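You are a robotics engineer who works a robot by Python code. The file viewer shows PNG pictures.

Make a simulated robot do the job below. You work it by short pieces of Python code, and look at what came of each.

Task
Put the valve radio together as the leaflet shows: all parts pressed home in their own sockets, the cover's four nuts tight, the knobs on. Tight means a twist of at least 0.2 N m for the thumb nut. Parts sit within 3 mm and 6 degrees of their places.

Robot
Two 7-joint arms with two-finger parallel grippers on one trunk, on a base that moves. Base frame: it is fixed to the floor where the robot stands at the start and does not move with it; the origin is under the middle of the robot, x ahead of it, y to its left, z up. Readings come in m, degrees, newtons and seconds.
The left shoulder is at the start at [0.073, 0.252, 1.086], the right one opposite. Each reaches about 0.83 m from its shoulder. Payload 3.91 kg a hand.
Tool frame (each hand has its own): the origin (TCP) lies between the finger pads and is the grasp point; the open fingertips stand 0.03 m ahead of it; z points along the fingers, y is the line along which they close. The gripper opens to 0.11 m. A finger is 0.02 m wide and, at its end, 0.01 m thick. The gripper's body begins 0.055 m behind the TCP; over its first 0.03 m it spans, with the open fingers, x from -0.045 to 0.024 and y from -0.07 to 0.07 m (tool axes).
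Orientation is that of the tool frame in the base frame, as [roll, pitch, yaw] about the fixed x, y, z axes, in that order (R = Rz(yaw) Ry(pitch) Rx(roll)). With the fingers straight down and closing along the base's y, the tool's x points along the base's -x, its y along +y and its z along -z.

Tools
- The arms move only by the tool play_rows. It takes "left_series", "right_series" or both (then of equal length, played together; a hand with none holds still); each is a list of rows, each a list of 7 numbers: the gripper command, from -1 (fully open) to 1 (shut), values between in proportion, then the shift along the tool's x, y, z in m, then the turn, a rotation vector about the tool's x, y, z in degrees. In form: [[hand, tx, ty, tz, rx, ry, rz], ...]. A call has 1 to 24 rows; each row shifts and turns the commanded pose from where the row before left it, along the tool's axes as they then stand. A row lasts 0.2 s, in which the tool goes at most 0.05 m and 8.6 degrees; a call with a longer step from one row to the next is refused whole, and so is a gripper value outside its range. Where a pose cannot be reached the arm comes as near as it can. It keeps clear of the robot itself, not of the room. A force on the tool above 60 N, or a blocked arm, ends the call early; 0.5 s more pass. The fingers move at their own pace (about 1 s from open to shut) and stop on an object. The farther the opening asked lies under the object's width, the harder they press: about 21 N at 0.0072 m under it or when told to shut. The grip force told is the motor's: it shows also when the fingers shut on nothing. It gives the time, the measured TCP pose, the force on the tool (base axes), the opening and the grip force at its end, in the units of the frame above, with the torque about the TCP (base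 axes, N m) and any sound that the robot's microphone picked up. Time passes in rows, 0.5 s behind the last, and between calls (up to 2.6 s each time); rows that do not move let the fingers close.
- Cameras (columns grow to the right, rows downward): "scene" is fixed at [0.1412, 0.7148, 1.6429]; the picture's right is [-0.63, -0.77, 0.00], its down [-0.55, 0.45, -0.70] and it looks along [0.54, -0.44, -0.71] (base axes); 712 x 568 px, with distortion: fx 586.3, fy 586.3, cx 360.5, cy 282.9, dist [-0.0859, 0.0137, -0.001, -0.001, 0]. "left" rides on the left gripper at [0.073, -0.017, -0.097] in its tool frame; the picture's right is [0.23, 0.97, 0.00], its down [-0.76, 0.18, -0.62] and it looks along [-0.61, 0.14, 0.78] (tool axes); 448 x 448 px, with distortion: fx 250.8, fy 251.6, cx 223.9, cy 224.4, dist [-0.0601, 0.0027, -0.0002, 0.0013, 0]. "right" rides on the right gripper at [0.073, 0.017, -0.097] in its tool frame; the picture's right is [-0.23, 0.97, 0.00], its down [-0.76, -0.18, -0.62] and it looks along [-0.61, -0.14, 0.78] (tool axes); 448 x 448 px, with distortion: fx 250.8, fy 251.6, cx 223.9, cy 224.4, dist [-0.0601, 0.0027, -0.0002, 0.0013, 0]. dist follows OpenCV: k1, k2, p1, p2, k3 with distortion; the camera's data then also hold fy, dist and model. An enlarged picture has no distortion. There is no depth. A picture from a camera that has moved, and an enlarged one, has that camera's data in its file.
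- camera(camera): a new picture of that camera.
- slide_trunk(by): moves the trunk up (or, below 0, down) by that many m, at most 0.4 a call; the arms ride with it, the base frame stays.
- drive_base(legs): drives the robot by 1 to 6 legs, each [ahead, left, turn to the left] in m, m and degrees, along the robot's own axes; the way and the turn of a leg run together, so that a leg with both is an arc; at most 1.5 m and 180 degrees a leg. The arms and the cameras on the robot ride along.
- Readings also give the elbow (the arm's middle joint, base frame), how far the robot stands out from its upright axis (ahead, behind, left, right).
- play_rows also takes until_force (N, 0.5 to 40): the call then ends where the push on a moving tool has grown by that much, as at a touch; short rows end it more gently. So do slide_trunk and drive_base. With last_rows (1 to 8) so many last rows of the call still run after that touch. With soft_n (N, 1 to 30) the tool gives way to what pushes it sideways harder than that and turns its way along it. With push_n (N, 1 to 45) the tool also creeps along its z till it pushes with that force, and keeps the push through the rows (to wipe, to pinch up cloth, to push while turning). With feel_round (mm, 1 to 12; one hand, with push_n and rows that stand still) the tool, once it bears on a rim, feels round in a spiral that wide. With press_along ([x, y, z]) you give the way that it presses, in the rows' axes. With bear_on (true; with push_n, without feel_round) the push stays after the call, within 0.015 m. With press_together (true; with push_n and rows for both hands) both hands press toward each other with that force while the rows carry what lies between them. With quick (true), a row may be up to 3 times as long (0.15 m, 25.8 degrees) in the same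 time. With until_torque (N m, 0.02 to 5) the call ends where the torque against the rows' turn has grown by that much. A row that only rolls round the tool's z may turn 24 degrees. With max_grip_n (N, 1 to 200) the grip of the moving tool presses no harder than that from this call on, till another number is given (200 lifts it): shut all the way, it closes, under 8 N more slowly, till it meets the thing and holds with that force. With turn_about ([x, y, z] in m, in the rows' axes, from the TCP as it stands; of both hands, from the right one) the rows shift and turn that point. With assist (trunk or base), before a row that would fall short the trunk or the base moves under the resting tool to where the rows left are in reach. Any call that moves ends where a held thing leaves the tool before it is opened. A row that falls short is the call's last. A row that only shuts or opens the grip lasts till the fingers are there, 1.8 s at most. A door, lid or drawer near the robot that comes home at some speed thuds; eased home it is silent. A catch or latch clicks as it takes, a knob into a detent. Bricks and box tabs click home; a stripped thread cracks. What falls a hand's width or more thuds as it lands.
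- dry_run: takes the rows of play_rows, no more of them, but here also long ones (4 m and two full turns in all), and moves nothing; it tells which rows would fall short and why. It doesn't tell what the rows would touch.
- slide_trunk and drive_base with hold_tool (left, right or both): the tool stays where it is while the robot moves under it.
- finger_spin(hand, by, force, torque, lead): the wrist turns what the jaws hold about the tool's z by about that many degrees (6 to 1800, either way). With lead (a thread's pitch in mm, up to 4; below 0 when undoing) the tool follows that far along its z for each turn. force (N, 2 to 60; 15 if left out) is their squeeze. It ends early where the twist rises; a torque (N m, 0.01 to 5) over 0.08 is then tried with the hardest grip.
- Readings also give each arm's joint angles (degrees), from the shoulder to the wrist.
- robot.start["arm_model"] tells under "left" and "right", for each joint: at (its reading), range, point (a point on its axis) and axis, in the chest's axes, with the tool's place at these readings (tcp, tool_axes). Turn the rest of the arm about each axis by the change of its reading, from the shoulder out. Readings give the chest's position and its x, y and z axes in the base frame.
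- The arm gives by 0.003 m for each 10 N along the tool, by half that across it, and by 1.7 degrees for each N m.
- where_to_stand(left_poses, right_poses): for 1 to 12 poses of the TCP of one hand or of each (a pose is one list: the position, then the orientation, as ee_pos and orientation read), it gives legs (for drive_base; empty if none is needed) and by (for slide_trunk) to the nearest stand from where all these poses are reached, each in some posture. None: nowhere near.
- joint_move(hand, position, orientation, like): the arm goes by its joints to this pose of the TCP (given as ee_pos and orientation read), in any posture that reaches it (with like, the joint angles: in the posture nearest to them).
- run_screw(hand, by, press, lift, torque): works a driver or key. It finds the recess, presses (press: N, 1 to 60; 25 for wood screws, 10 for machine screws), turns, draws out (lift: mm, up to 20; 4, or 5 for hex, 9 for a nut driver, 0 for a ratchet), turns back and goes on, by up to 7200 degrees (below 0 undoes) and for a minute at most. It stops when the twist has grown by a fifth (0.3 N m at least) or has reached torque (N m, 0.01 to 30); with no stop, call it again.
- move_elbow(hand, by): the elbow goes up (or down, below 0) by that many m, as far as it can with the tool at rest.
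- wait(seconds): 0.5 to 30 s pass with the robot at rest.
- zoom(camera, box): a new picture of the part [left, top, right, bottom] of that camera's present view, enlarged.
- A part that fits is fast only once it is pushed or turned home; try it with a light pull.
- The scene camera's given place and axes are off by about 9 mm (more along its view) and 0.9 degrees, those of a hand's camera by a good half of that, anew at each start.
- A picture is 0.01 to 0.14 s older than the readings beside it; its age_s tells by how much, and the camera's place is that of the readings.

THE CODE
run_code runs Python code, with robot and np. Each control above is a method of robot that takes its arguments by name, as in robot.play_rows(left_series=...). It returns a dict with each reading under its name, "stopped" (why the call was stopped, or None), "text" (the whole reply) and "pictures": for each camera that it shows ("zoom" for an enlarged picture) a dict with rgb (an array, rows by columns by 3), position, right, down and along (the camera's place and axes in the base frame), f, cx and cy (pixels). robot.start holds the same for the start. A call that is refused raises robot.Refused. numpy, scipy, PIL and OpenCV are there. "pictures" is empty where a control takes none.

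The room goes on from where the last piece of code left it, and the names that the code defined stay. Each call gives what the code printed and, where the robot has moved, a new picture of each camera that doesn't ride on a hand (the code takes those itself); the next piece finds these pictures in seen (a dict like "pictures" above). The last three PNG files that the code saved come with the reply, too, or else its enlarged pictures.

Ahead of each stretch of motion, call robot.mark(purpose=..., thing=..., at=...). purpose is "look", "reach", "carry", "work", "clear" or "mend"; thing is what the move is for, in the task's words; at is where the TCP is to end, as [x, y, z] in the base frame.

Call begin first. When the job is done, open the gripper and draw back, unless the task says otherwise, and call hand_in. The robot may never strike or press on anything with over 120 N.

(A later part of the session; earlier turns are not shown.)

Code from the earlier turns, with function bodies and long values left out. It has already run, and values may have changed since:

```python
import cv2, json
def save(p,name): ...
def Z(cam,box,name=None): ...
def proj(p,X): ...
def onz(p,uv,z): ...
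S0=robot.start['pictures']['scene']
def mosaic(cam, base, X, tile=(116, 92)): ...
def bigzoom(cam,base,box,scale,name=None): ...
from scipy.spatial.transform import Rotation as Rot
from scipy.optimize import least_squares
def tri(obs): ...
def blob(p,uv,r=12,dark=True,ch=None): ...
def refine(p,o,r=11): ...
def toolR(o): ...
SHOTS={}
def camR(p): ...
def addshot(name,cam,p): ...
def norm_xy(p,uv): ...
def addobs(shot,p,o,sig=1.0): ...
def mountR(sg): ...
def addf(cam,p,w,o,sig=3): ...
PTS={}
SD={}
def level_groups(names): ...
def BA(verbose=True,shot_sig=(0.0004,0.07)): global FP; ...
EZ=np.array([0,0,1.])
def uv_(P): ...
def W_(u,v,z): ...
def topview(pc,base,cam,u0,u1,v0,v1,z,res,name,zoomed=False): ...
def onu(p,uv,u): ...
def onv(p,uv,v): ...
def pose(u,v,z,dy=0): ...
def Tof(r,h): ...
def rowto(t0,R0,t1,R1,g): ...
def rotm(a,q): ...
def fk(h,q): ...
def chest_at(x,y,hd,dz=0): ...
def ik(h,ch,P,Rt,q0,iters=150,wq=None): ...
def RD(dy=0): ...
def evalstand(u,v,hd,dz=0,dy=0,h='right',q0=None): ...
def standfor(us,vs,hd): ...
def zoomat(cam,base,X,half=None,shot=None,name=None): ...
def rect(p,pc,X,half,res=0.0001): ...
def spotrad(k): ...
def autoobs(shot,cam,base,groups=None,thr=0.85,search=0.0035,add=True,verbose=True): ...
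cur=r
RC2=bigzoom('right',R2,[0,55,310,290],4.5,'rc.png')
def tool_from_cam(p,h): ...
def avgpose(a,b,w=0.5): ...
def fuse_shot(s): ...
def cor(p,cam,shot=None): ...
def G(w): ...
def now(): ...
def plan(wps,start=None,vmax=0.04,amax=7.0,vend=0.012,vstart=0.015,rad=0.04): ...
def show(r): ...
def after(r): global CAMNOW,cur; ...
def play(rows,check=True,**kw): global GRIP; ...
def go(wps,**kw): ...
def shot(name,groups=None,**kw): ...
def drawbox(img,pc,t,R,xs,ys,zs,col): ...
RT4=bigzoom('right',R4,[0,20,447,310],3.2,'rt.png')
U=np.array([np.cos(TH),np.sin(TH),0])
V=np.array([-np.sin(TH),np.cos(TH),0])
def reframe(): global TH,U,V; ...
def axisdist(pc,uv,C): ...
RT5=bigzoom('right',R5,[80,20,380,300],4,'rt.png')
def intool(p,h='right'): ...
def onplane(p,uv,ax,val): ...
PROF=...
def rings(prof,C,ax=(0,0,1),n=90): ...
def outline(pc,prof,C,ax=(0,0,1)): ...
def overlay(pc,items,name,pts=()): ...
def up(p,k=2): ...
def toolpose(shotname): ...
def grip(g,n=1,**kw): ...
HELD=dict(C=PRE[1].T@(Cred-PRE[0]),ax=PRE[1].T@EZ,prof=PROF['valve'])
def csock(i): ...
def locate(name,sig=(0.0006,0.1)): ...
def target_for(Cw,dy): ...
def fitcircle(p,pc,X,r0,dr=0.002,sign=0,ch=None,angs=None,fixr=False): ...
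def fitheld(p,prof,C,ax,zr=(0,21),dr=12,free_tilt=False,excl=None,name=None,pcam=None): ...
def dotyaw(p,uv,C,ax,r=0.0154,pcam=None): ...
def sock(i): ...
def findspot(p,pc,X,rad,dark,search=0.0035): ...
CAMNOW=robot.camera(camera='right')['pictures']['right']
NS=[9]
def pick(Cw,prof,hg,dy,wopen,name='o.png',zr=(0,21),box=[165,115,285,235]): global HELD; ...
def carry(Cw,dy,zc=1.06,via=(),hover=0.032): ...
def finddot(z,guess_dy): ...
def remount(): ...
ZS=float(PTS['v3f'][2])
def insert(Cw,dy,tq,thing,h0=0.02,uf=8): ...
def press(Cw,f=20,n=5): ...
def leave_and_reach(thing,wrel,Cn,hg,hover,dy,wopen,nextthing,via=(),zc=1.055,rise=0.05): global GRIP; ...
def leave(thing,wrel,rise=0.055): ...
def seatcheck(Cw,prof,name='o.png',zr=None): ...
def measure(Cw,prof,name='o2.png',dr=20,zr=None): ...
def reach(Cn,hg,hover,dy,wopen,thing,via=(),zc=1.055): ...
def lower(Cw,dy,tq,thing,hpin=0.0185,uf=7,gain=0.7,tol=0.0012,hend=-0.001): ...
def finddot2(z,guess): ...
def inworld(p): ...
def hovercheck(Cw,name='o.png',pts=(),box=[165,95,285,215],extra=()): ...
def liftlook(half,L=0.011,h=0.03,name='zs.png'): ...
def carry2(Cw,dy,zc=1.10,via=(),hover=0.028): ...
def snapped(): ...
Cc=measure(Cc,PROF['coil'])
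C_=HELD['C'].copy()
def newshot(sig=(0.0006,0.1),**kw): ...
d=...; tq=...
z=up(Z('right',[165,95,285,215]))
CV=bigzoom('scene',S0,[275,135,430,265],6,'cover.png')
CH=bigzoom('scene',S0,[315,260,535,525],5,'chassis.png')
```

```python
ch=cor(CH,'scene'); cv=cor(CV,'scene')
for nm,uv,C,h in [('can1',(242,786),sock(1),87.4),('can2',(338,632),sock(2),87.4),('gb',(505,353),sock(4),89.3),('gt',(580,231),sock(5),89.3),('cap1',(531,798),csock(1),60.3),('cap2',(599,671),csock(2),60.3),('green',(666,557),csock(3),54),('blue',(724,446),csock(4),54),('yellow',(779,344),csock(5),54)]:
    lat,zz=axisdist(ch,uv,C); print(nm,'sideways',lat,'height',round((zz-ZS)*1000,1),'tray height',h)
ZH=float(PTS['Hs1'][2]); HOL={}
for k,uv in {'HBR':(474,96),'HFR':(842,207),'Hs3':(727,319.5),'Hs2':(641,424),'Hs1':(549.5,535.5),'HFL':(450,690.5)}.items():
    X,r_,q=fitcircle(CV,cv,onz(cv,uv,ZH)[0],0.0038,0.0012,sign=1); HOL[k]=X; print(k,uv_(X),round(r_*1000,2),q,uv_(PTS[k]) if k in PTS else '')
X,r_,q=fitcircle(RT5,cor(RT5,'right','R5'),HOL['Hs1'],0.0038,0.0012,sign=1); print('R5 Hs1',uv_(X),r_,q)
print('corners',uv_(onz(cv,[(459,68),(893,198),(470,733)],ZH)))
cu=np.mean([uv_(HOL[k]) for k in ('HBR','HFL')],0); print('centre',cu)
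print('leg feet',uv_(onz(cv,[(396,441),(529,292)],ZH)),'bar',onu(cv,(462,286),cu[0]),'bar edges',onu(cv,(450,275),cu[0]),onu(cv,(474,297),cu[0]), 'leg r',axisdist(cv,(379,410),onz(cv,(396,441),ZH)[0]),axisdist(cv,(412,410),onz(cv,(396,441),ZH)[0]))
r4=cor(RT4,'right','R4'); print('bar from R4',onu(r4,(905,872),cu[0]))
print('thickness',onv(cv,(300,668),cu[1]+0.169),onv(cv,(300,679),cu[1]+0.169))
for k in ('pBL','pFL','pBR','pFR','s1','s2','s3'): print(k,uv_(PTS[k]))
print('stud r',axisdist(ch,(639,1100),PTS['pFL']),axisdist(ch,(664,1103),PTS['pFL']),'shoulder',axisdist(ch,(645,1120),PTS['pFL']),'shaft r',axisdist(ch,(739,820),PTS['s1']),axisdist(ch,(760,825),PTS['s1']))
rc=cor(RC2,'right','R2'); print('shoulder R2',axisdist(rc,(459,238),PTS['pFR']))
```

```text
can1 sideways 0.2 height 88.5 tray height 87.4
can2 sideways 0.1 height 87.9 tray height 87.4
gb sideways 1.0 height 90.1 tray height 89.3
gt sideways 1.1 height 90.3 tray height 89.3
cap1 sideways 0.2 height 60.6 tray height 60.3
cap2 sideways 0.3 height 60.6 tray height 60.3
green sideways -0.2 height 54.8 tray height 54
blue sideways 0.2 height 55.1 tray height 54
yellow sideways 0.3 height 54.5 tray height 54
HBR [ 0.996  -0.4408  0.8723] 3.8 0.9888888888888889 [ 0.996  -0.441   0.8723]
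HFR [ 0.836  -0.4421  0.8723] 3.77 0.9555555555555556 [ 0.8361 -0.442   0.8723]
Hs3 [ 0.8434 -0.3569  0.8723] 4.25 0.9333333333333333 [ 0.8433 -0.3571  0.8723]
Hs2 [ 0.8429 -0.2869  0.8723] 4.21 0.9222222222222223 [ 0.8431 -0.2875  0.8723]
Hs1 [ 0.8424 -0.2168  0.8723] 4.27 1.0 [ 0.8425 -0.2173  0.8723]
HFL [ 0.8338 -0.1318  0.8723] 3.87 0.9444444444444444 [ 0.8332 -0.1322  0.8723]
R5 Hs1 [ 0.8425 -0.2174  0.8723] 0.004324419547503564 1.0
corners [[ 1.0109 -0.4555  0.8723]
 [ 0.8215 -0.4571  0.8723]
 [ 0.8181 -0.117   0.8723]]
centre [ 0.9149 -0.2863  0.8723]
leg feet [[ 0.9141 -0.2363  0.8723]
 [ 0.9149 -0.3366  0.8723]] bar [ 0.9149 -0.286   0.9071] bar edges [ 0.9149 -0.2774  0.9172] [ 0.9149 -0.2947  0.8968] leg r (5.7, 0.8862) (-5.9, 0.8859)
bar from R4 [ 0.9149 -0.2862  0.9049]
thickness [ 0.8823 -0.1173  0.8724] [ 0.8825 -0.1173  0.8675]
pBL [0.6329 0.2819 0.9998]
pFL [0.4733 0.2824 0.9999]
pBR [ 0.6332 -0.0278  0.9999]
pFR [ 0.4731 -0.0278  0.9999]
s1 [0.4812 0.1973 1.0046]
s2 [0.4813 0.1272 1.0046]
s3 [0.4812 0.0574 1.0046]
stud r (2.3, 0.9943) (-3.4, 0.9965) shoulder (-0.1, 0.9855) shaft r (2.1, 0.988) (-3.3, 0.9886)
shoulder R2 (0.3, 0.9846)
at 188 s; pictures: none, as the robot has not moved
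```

```python
Hc=W_(0.9147,-0.2864,ZH)   # centre of the cover's top face
reach(Hc,0.049,0.085,-89.6,0.04,'cover',zc=1.06)
save(CAMNOW,'r.png')
NS[0]+=1; n='R%d'%NS[0]; addshot(n,'right',CAMNOW); SHOTS[n]['ee']=Tof(cur,'right'); fuse_shot(n)
def holes(p0,pcf,guess,r0={'H':0.0038,'s':0.00425},dr=0.002,show_=True):
    out={}
    for k,X0 in guess.items():
        b=pcf(p0); d=X0-b['position']
        if d@b['along']<0.03: continue
        uv=proj(b,X0)[0]
        if not(8<uv[0]<440 and 8<uv[1]<440): continue
        l=int(np.clip(uv[0]-38,0,372)); t_=int(np.clip(uv[1]-38,0,372)); p=Z('right',[l,t_,l+76,t_+76])
        X,r_,q=fitcircle(p,pcf(p),X0,0.00428 if k[1]=='s' else 0.0038,dr,sign=1)
        if show_: print(k,uv.round(0),(uv_(X-X0)*1000).round(2),round(r_*1000,2),round(q,2))
        if q>0.7 and abs(r_-(0.00428 if k[1]=='s' else 0.0038))<0.0003: out[k]=X
    return out
HOL['HBL']=HOL['HFL']+HOL['HBR']-HOL['HFR']
got=holes(CAMNOW,inworld,HOL,dr=0.0028)
```

```text
rows 18
t 191.9 stopped None | uvz [ 0.9162 -0.2867  0.9564] tilt u,v,yaw [ -0.76  -0.19 -89.56] | F [ 0.2 -0.7  0.7] M [ 0.02 -0.01 -0.03] | w 0.0398 f 0.1 | q [105.7, 76.7, -83.6, 53.5, -91.1, 88.6, -67.4] elb [ 0.63 -0.38  1.16]
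   >> right joints allow a turn about the tool's z of: [240.0, -100.0]
HBR [324. 270.] [-0.24  0.08  0.  ] 4.01 0.52
HFR [183. 291.] [0.02 1.11 0.  ] 3.87 0.56
Hs3 [161. 237.] [0.47 0.71 0.  ] 3.77 0.46
Hs2 [126. 172.] [0.02 0.18 0.  ] 4.37 1.0
Hs1 [77. 75.] [-0.    0.08  0.  ] 4.37 0.9
at 192 s; pictures: scene, r.png
```

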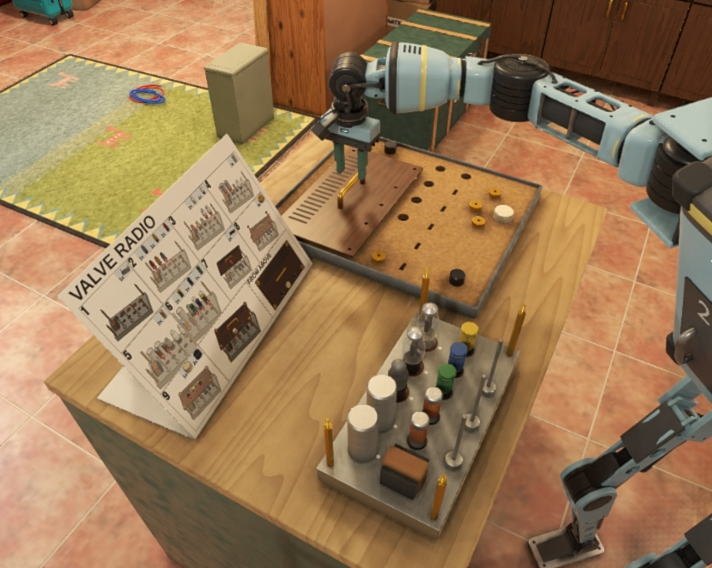

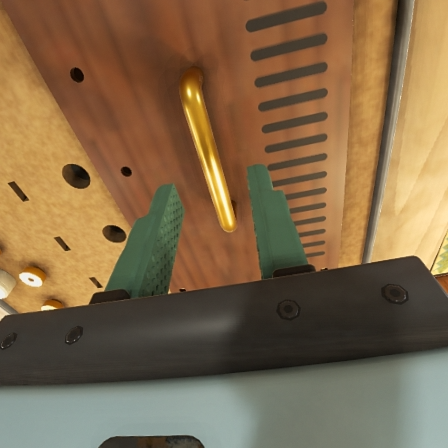

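```python
rows=plan([(Hc+EZ*0.068,RD(-89.6),G(0.036),0.01),(Hc+EZ*0.049,RD(-89.6),G(0.028))],vmax=0.018,vstart=0.012,vend=0.004)
rows+=[[rows[-1][0],0,0,0,0,0,0],[1,0,0,0,0,0,0]]
play(rows)
got0=holes(CAMNOW,inworld,HOL); t,R=now(); PICK=(t,R); print('centre in tool',R.T@(Hc-t))
robot.mark(purpose='carry',thing='cover',at=[float(x) for x in W_(0.5531,0.1272,1.039)])
assert 0.006<cur['right_gripper_width']<0.014
go([(t+EZ*0.03,R,1.0)],vmax=0.012,vstart=0.004,vend=0.01)
t,R=now(); HT={k:PICK[1].T@(X-PICK[0]) for k,X in HOL.items()}
got=holes(CAMNOW,inworld,{k:t+R@X for k,X in HT.items()})
save(CAMNOW,'r.png')
CV2=bigzoom('scene',S0,[275,125,430,265],6,'cover.png'); cv=cor(CV2,'scene')
for k,X in HT.items():
    X0=t+R@X; X,r_,q=fitcircle(CV2,cv,X0,0.00428 if k[1]=='s' else 0.0038,0.003,sign=1); print('scene',k,(uv_(X-X0)*1000).round(2),round(r_*1000,2),round(q,2))
```

```text
t 193.8 stopped None | uvz [ 0.9143 -0.2848  0.9221] tilt u,v,yaw [  0.2    0.06 -89.49] | F [-1.1  0.2 -0.1] M [-0.06 -0.04 -0.01] | w 0.0114 f 21.2 | q [100.7, 76.7, -84.1, 53.9, -88.4, 82.8, -67.2] elb [ 0.62 -0.38  1.15]
   >> right joints allow a turn about the tool's z of: [240.0, -100.0]
HBR [336. 300.] [0.8  0.01 0.  ] 4.42 0.34
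HFR [180. 321.] [-0.48 -0.91  0.  ] 3.23 0.47
Hs3 [155. 267.] [-0.17 -0.08  0.  ] 3.19 0.46
Hs2 [114. 199.] [-0.73  0.05  0.  ] 4.38 1.0
Hs1 [52. 90.] [-0.8  -0.01  0.  ] 4.38 1.0
centre in tool [-0.0017  0.0003  0.0498]
t 195.0 stopped None | uvz [ 0.9149 -0.287   0.9524] tilt u,v,yaw [  0.22   0.06 -89.53] | F [-0.7 -0.3 -3. ] M [-0.01  0.02  0.  ] | w 0.0114 f 20.9 | q [104.0, 77.6, -82.3, 54.9, -90.6, 87.3, -66.9] elb [ 0.62 -0.38  1.16]
   >> right joints allow a turn about the tool's z of: [230.0, -100.0]
HBR [336. 300.] [-0.95  0.65  0.  ] 4.26 0.42
HFR [180. 321.] [-0.54 -0.62  0.  ] 3.86 0.36
Hs3 [155. 267.] [ 0.23 -0.42  0.  ] 4.03 0.34
Hs2 [114. 199.] [-0.75  0.03  0.  ] 4.37 0.97
Hs1 [52. 90.] [-0.9  0.   0. ] 4.3 0.74
scene HBR [-0.07  0.39  0.  ] 0.0 0.67
scene HFR [-0.49  0.27  0.  ] 3.79 0.86
scene Hs3 [-0.52  0.38  0.  ] 4.24 0.93
scene Hs2 [-0.58  0.44  0.  ] 4.27 0.97
scene Hs1 [-0.66  0.23  0.  ] 4.21 0.77
scene HFL [-0.65  0.35  0.  ] 3.92 0.98
scene HBL [-0.71  0.28  0.  ] 3.83 0.83
at 195 s; pictures: scene, r.png, cover.png
```

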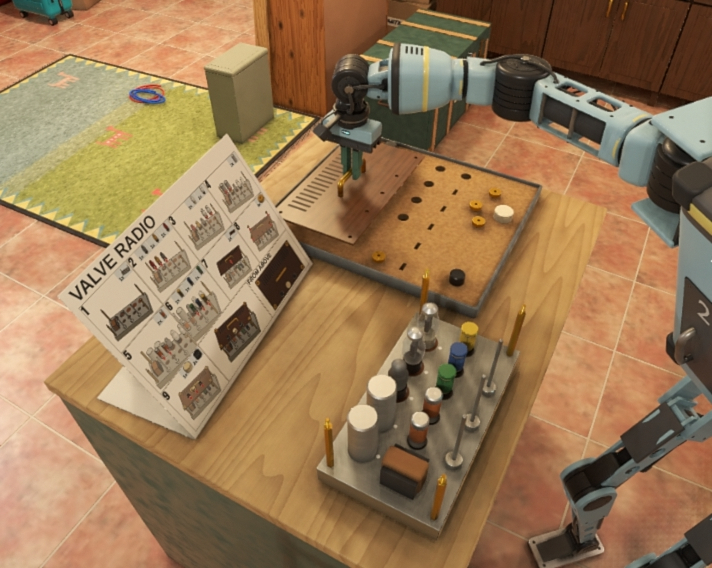

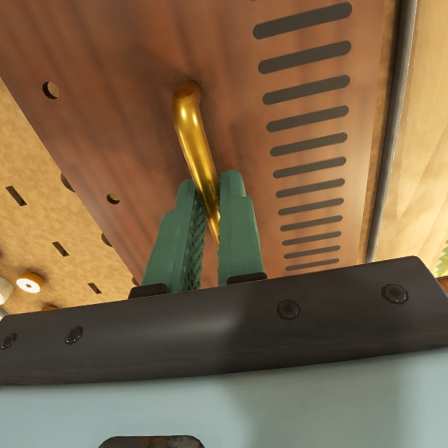

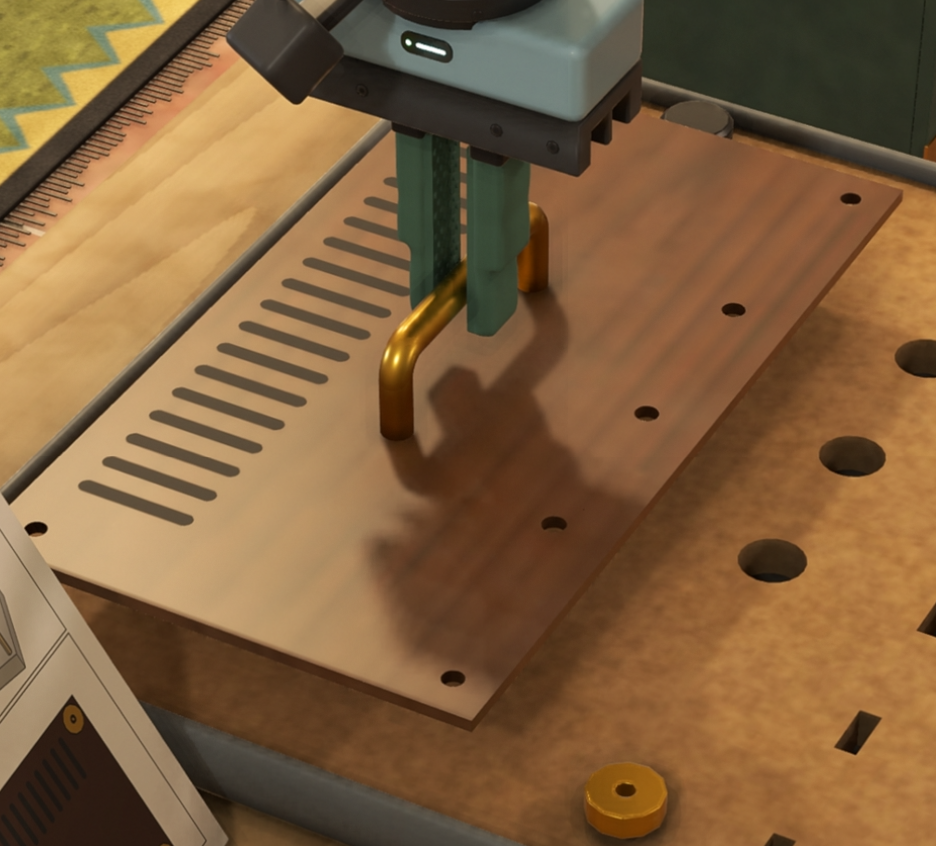

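```python
for k in HT: HT[k]=HT[k]+R.T@(-0.0007*U+0.00015*V)
PAIR={'HBL':'pBL','HFL':'pFL','HBR':'pBR','HFR':'pFR','Hs1':'s1','Hs2':'s2','Hs3':'s3'}
def cover_target(ztop):
    A=np.array([HT[k] for k in PAIR]); B=np.array([np.r_[PTS[v][:2],ztop] for v in PAIR.values()])
    Rm,_=Rot.align_vectors(B-B.mean(0),A-A.mean(0)); Rm=Rm.as_matrix(); tt=B.mean(0)-Rm@A.mean(0)
    return tt,Rm,np.abs(A@Rm.T+tt-B).max()
tp,Rp,e=cover_target(1.021); print(uv_(tp),np.degrees(Rot.from_matrix(Rp@RD().T).as_rotvec()),e)
t,R=now()
rows=plan([(W_(0.85,-0.29,1.02),R,1.0,0.04),(W_(0.71,-0.275,1.088),R,1.0,0.07),(np.r_[tp[:2],1.088],Rp,1.0,0.015),(tp,Rp,1.0)],vmax=0.04,vstart=0.012,vend=0.007); print(len(rows))
play(rows)
save(CAMNOW,'r.png')
CV3=bigzoom('scene',S0,[305,250,550,520],5,'cover.png')
```

```text
[0.5533 0.1286 1.0708] [  0.1601   0.1337 -89.9402] 0.0006103795257603739
21
t 199.6 stopped None | uvz [0.5547 0.1305 1.0702] tilt u,v,yaw [  0.14   0.46 -90.1 ] | F [ 0.1 -0.  -3.8] M [-0.    0.02  0.  ] | w 0.0114 f 20.9 | q [117.8, 38.2, -80.5, 103.9, -83.4, 100.7, 23.1] elb [ 0.65 -0.16  1.19]
   >> right joints allow a turn about the tool's z of: [150.0, -190.0]
at 200 s; pictures: scene, r.png, cover.png
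```

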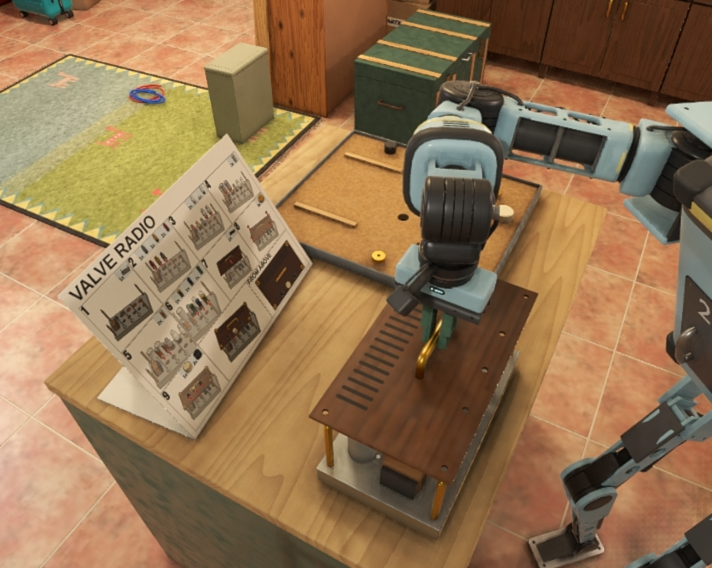

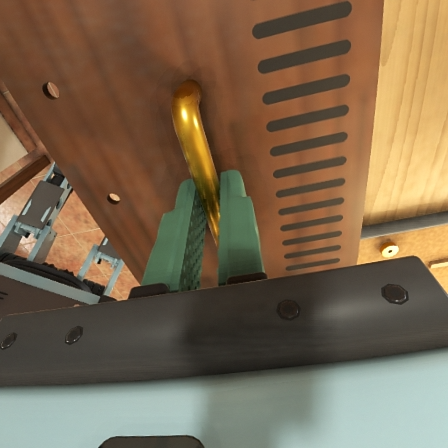

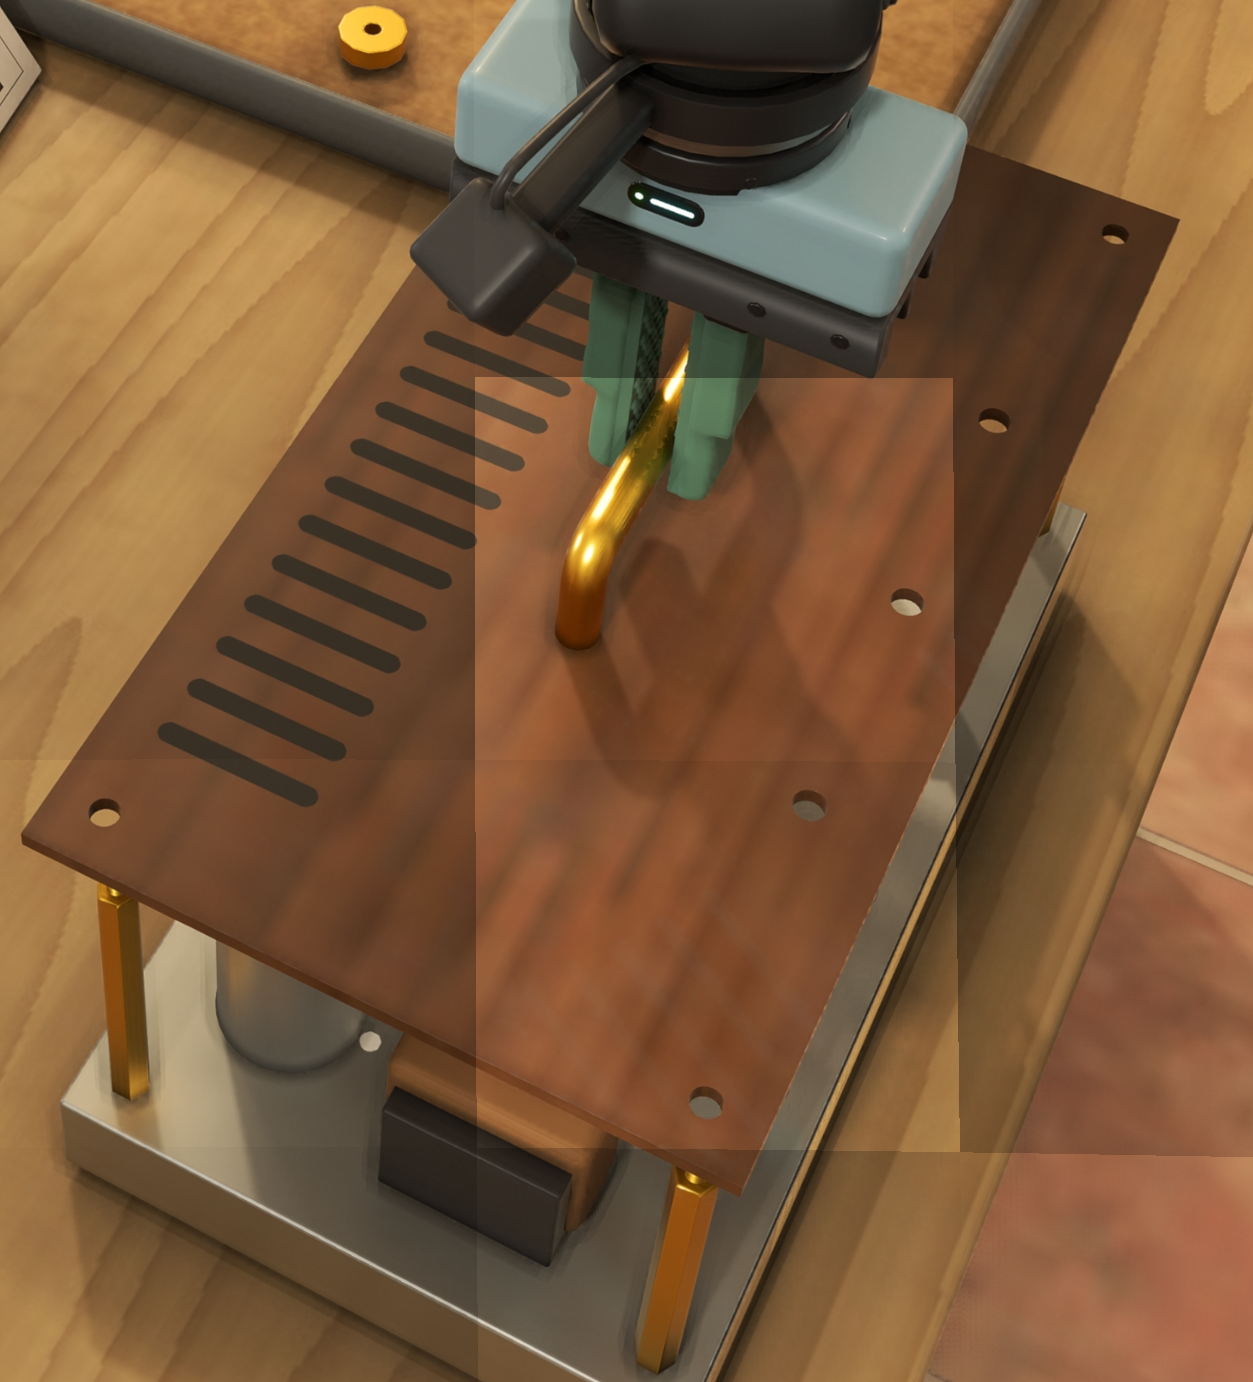

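```python
def cover_pose(guess=None,verbose=True,dr=0.0016):
    t,R=now(); t0,R0=guess or (t,R); obs={}
    for k in ('HBL','HFL','Hs1','Hs2','Hs3','HFR','HBR'):
        X0=t0+R0@HT[k]; p=zoomat('scene',S0,X0); pc=cor(p,'scene'); r0=0.00426 if k[1]=='s' else 0.00382
        # template search for the rim, then an edge fit
        g=rect(p,pc,X0,0.009).astype(np.float32); g=cv2.GaussianBlur(g,(0,0),1.5)
        gx=cv2.Sobel(g,cv2.CV_32F,1,0); gy=cv2.Sobel(g,cv2.CV_32F,0,1); a=np.radians(np.arange(0,360,6)); best=(-1,0,0)
        cs,sn=np.cos(a),np.sin(a); ox=np.round(r0*1e4*cs).astype(int); oy=np.round(r0*1e4*sn).astype(int)
        for i in range(50,131):
            for j in range(50,131,1):
                e=np.abs(gx[i+oy,j+ox]*cs[:,None]+gy[i+oy,j+ox]*sn[:,None]).sum(1); s=np.sqrt(e).mean()
                if s>best[0]: best=(s,i,j)
        X1=X0-(best[1]-90)*1e-4*U-(best[2]-90)*1e-4*V
        X,r_,q=fitcircle(p,pc,X1,r0,0.0007,sign=0,fixr=True)
        if verbose: print(' ',k,(uv_(X-X0)*1000).round(2),round(best[0],1),round(q,2))
        if q>0.75 and best[0]>4: obs[k]=(pc,proj(pc,X)[0])
    def res(x):
        Rx=Rot.from_rotvec(x[3:]).as_matrix()@R
        return np.concatenate([(proj(pc,t+x[:3]+Rx@HT[k])[0]-uv)/0.8 for k,(pc,uv) in obs.items()]+[x/np.r_[0.0008,0.0008,0.0005,np.radians([0.15,0.15,0.15])]])
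    r=least_squares(res,np.zeros(6),x_scale=0.001,loss='soft_l1',f_scale=1.5); tq=(t+r.x[:3],Rot.from_rotvec(r.x[3:]).as_matrix()@R)
    print('delta',(uv_(r.x[:3])*1000).round(2),np.degrees(r.x[3:]).round(2),'rms',np.sqrt((r.fun[:-6]**2).mean()).round(2),len(obs))
    for k,v in PAIR.items(): print('  ',k,(uv_(tq[0]+tq[1]@HT[k]-PTS[v])*1000).round(1))
    return tq
tq=cover_pose()
```

```text
HBL [-0.39 -0.61  0.  ] 12.2 0.62
  HFL [-0.57 -1.13  0.  ] 9.4 0.72
  Hs1 [-0.26 -0.87  0.  ] 8.9 0.84
  Hs2 [-0.   -1.06  0.  ] 11.3 0.92
  Hs3 [ 0.33 -1.17  0.  ] 12.1 0.92
  HFR [ 0.6  -1.37  0.  ] 11.5 0.91
  HBR [3.2  1.97 0.  ] 5.4 0.43
delta [ 0.02 -0.51  0.21] [-0.09 -0.01  0.19] rms 0.2 4
   HBL [ 1.4  2.1 20.7]
   HFL [ 1.   1.5 21.5]
   HBR [ 1.1  1.6 19.9]
   HFR [ 1.2  1.4 20.8]
   Hs1 [ 1.1  1.4 16.5]
   Hs2 [ 0.9  1.5 16.4]
   Hs3 [ 1.1  1.3 16.3]
at 200 s; pictures: 1326_zoom.png, 1327_zoom.png, 1328_zoom.png
```

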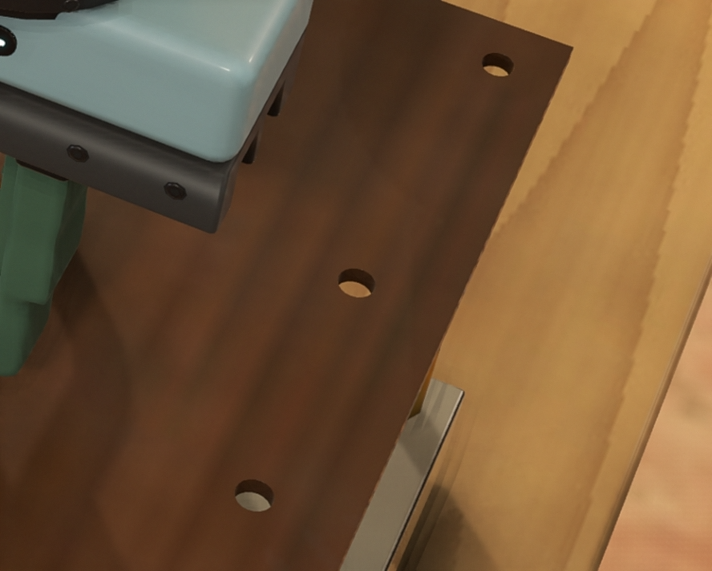

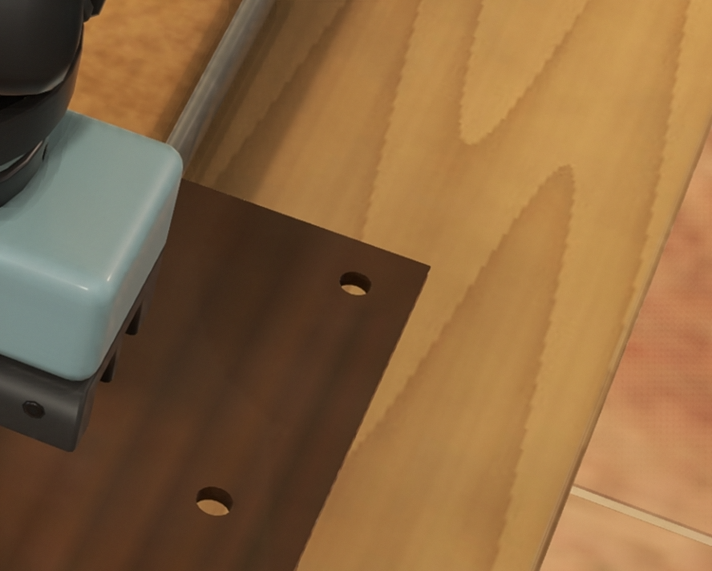

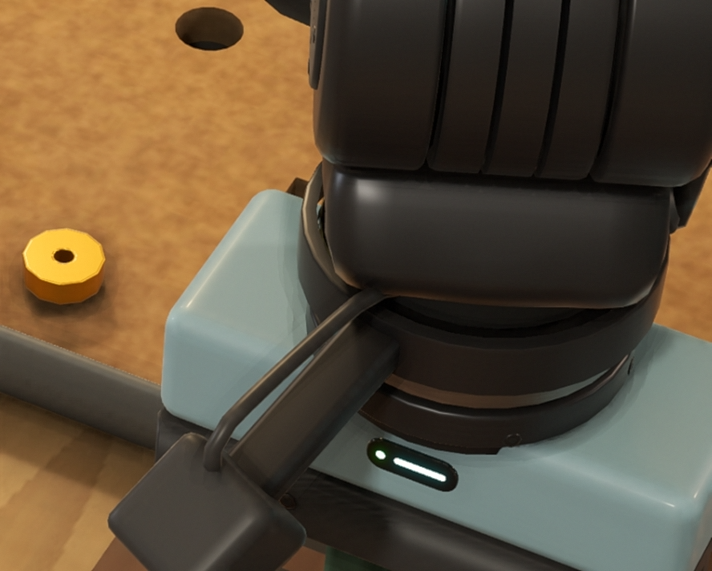

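```python
tp,Rp,e=cover_target(1.0122)
tp=tp+0.2*np.r_[(tq[0]-tp)[:2],0]
go([(tp,Rp,1.0)],start=tq,vmax=0.004,vstart=0.004,vend=0.003,check=False)
_src=None
tq=cover_pose()
Z('scene',[420,340,530,490],'zs.png')
```

```text
t 200.7 stopped None | uvz [0.5539 0.1289 1.0628] tilt u,v,yaw [  0.49  -0.28 -90.08] | F [-0.4  0.4 -3.4] M [-0.01  0.03 -0.02] | w 0.0114 f 21.0 | q [117.2, 38.3, -81.0, 104.8, -84.5, 100.3, 23.7] elb [ 0.65 -0.16  1.2 ]
   >> right joints allow a turn about the tool's z of: [150.0, -190.0]
  HBL [-0.4   0.13  0.  ] 12.0 0.62
  HFL [-0.43 -0.18  0.  ] 9.2 0.78
  Hs1 [-0.25 -0.06  0.  ] 10.4 0.92
  Hs2 [-0.03 -0.08  0.  ] 10.1 0.77
  Hs3 [ 0.23 -0.15  0.  ] 11.4 0.72
  HFR [0.46 0.03 0.  ] 11.4 0.82
  HBR [-4.71  1.8   0.  ] 5.2 0.48
delta [-0.02  0.04 -0.08] [0.03 0.   0.16] rms 0.18 4
   HBL [ 1.2  0.9 13.7]
   HFL [ 0.8  0.3 12.5]
   HBR [ 0.9  0.3 13.6]
   HFR [ 0.9  0.2 12.5]
   Hs1 [0.9 0.3 7.8]
   Hs2 [0.7 0.3 7.8]
   Hs3 [0.9 0.1 7.9]
at 201 s; pictures: scene, zs.png
```

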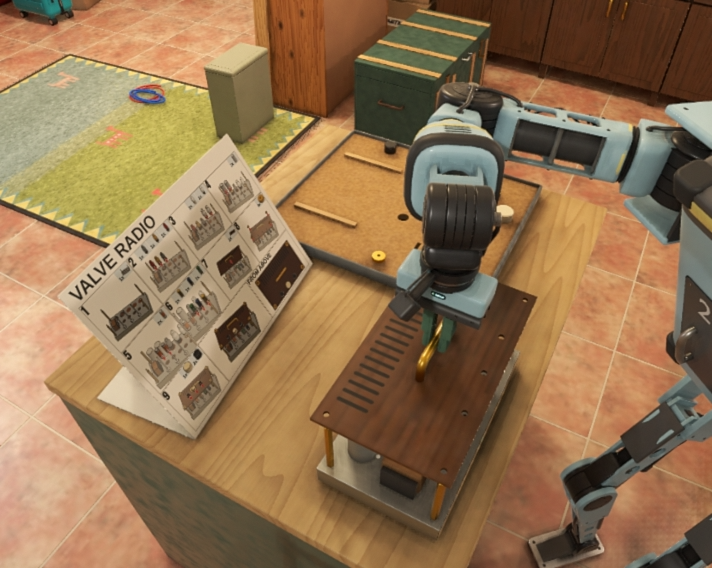

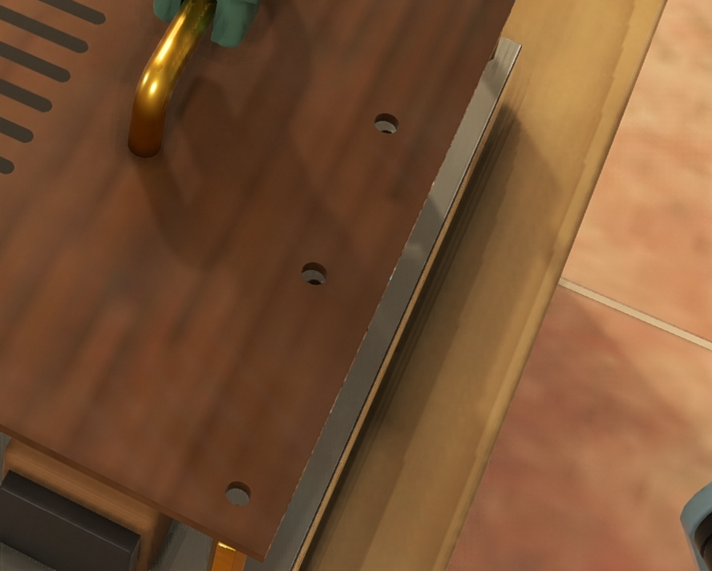

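```python
t,R=tq; c=-0.0007*U-0.0002*V
rows=plan([(t+c-EZ*0.002,R,1.0,0.001),(t+c-EZ*0.027,R,1.0)],start=tq,vmax=0.004,vstart=0.002,vend=0.003)
play(rows,until_force=5,check=False)
t,R=now()
for k,v in PAIR.items(): print('  ',k,(uv_(t+R@HT[k]-PTS[v])*1000).round(1))
CV3=bigzoom('scene',S0,[305,270,550,520],5,'cover.png')
```

```text
t 203.0 stopped stopped in row 8 (right hand): the force on the tool changed by as much as was asked; the commanded pose now lies on the row's line, as far along as the tool got | uvz [0.5518 0.1287 1.0385] tilt u,v,yaw [  0.52  -0.25 -90.06] | F [-0.6  0.1 -2.4] M [ 0.04 -0.05  0.  ] | w 0.0114 f 21.4 | q [114.8, 38.8, -82.0, 106.1, -86.8, 98.3, 24.1] elb [ 0.65 -0.16  1.18]
   >> right joints allow a turn about the tool's z of: [150.0, -190.0] / stopped in row 8 (right hand): the force on the tool changed by as much as was asked; the commanded pose now lies on the row's line, as far along as the tool got
   HBL [ -0.5   0.5 -10.6]
   HFL [ -0.9   0.3 -11.8]
   HBR [ -1.6  -0.1 -10.7]
   HFR [ -1.5   0.2 -11.8]
   Hs1 [ -1.    0.2 -16.4]
   Hs2 [ -1.3   0.3 -16.4]
   Hs3 [ -1.4   0.1 -16.4]
at 203 s; pictures: scene, cover.png
```

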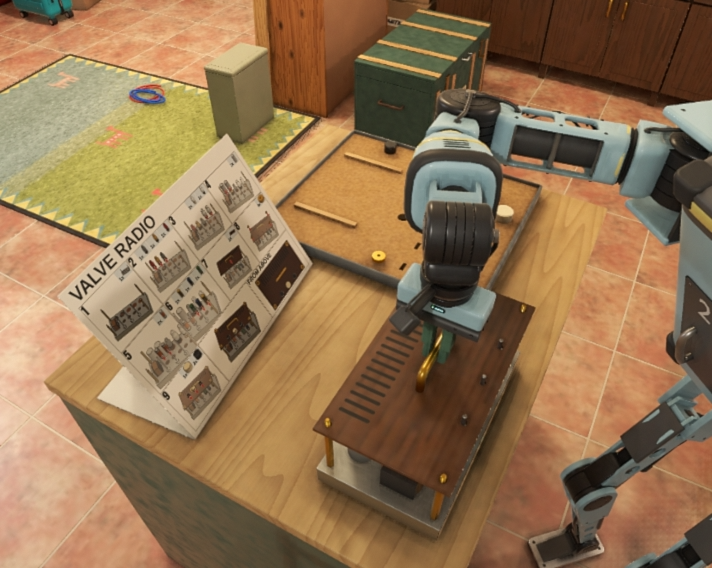

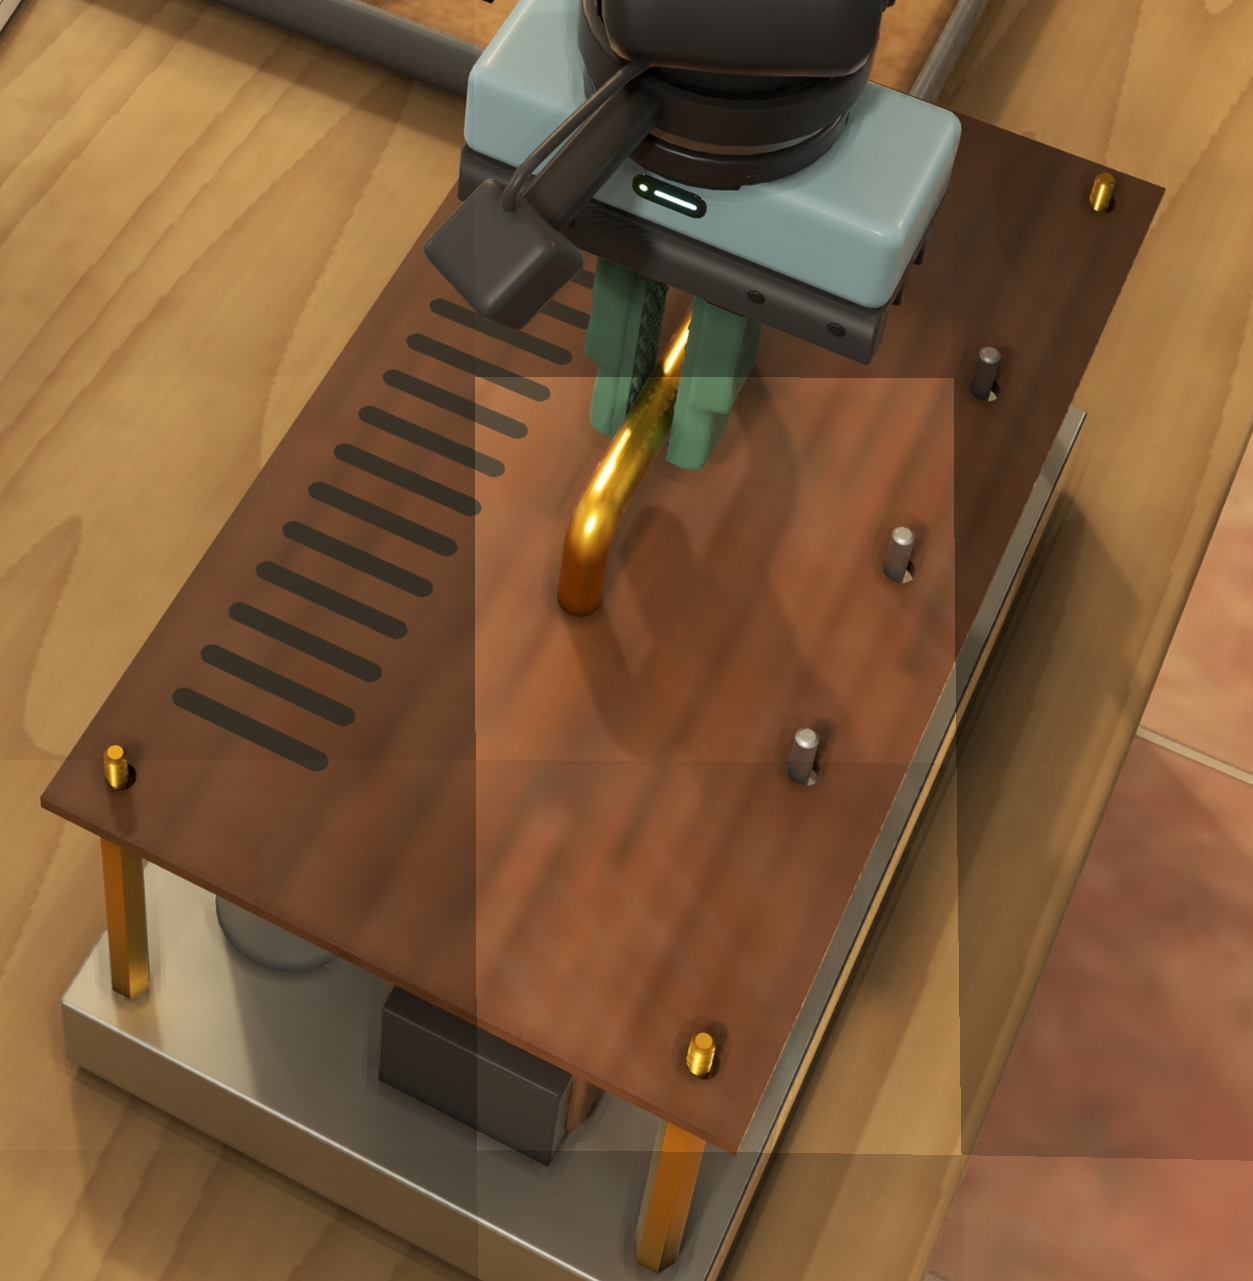

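```python
robot.mark(purpose='work',thing='cover',at=[float(x) for x in t])
play([[1,0,0,0,0,0,0]]*3,check=False,push_n=12)
t,R=now()
for k,v in PAIR.items(): print('  ',k,(uv_(t+R@HT[k]-PTS[v])*1000).round(1))
```

```text
t 203.8 stopped None | uvz [0.5519 0.1286 1.0389] tilt u,v,yaw [  0.74  -0.27 -90.1 ] | F [ 3.5 -0.1 11.3] M [-0.07 -0.1   0.01] | w 0.0114 f 21.0 | q [114.7, 38.8, -82.0, 106.2, -87.1, 98.2, 24.1] elb [ 0.65 -0.16  1.18]
   >> right joints allow a turn about the tool's z of: [150.0, -190.0]
   HBL [-0.1  0.4 -9.5]
   HFL [ -0.5   0.4 -11.2]
   HBR [ -1.4  -0.1 -10.4]
   HFR [ -1.4   0.3 -11.9]
   Hs1 [ -0.7   0.3 -16. ]
   Hs2 [ -1.1   0.3 -16.2]
   Hs3 [ -1.2   0.2 -16.3]
at 204 s; pictures: scene
```

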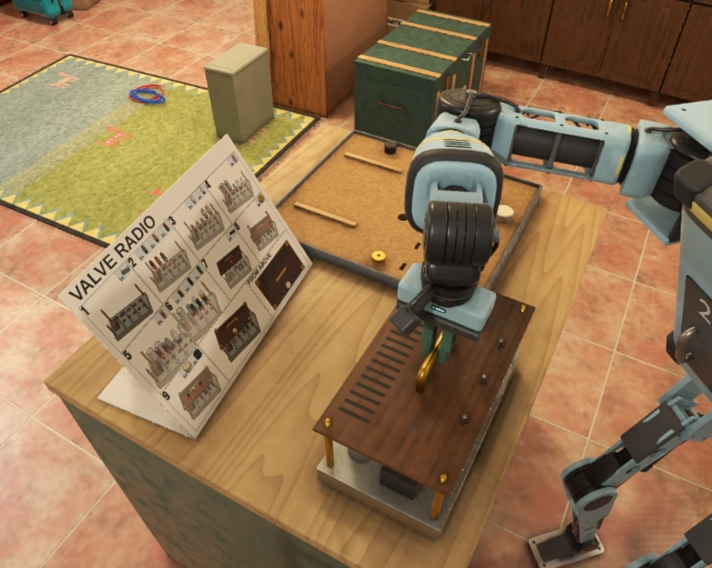

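```python
leave('cover',0.034,rise=0.045)
N1=W_(0.7738,-0.1420,0.8735)
reach(N1,0.021,0.06,-90,0.042,'first thumb nut',zc=1.08)
t,R=now(); z=up(zoomat('right',CAMNOW,N1,38)); 
X,r_,q=fitcircle(z,inworld(z),N1,0.003,0.0025,sign=1); print(uv_(X),r_,q)
overlay(inworld(z),[],'o.png',[N1,X])
CV3=bigzoom('scene',S0,[305,270,550,520],5,'cover.png')
```

```text
t 205.2 stopped None | uvz [0.5517 0.1272 1.0835] tilt u,v,yaw [  0.28  -0.01 -90.12] | F [-0.1  0.1  0.1] M [ 0.03 -0.01 -0.01] | w 0.0347 f 0.1 | q [118.5, 38.0, -79.2, 104.2, -82.6, 102.5, 23.9] elb [ 0.64 -0.16  1.2 ]
   >> right joints allow a turn about the tool's z of: [150.0, -190.0]
rows 13
t 208.1 stopped None | uvz [ 0.7766 -0.141   0.9326] tilt u,v,yaw [  0.14   0.13 -90.11] | F [0.2 0.1 0.2] M [ 0.01 -0.02 -0.01] | w 0.042 f 0.1 | q [97.8, 80.5, -81.4, 97.2, -93.2, 83.9, -26.9] elb [ 0.61 -0.4   1.15]
   >> right joints allow a turn about the tool's z of: [190.0, -140.0]
[ 0.7748 -0.142   0.8735] 0.0033460606068908567 0.9
at 208 s; pictures: scene, o.png, cover.png
```

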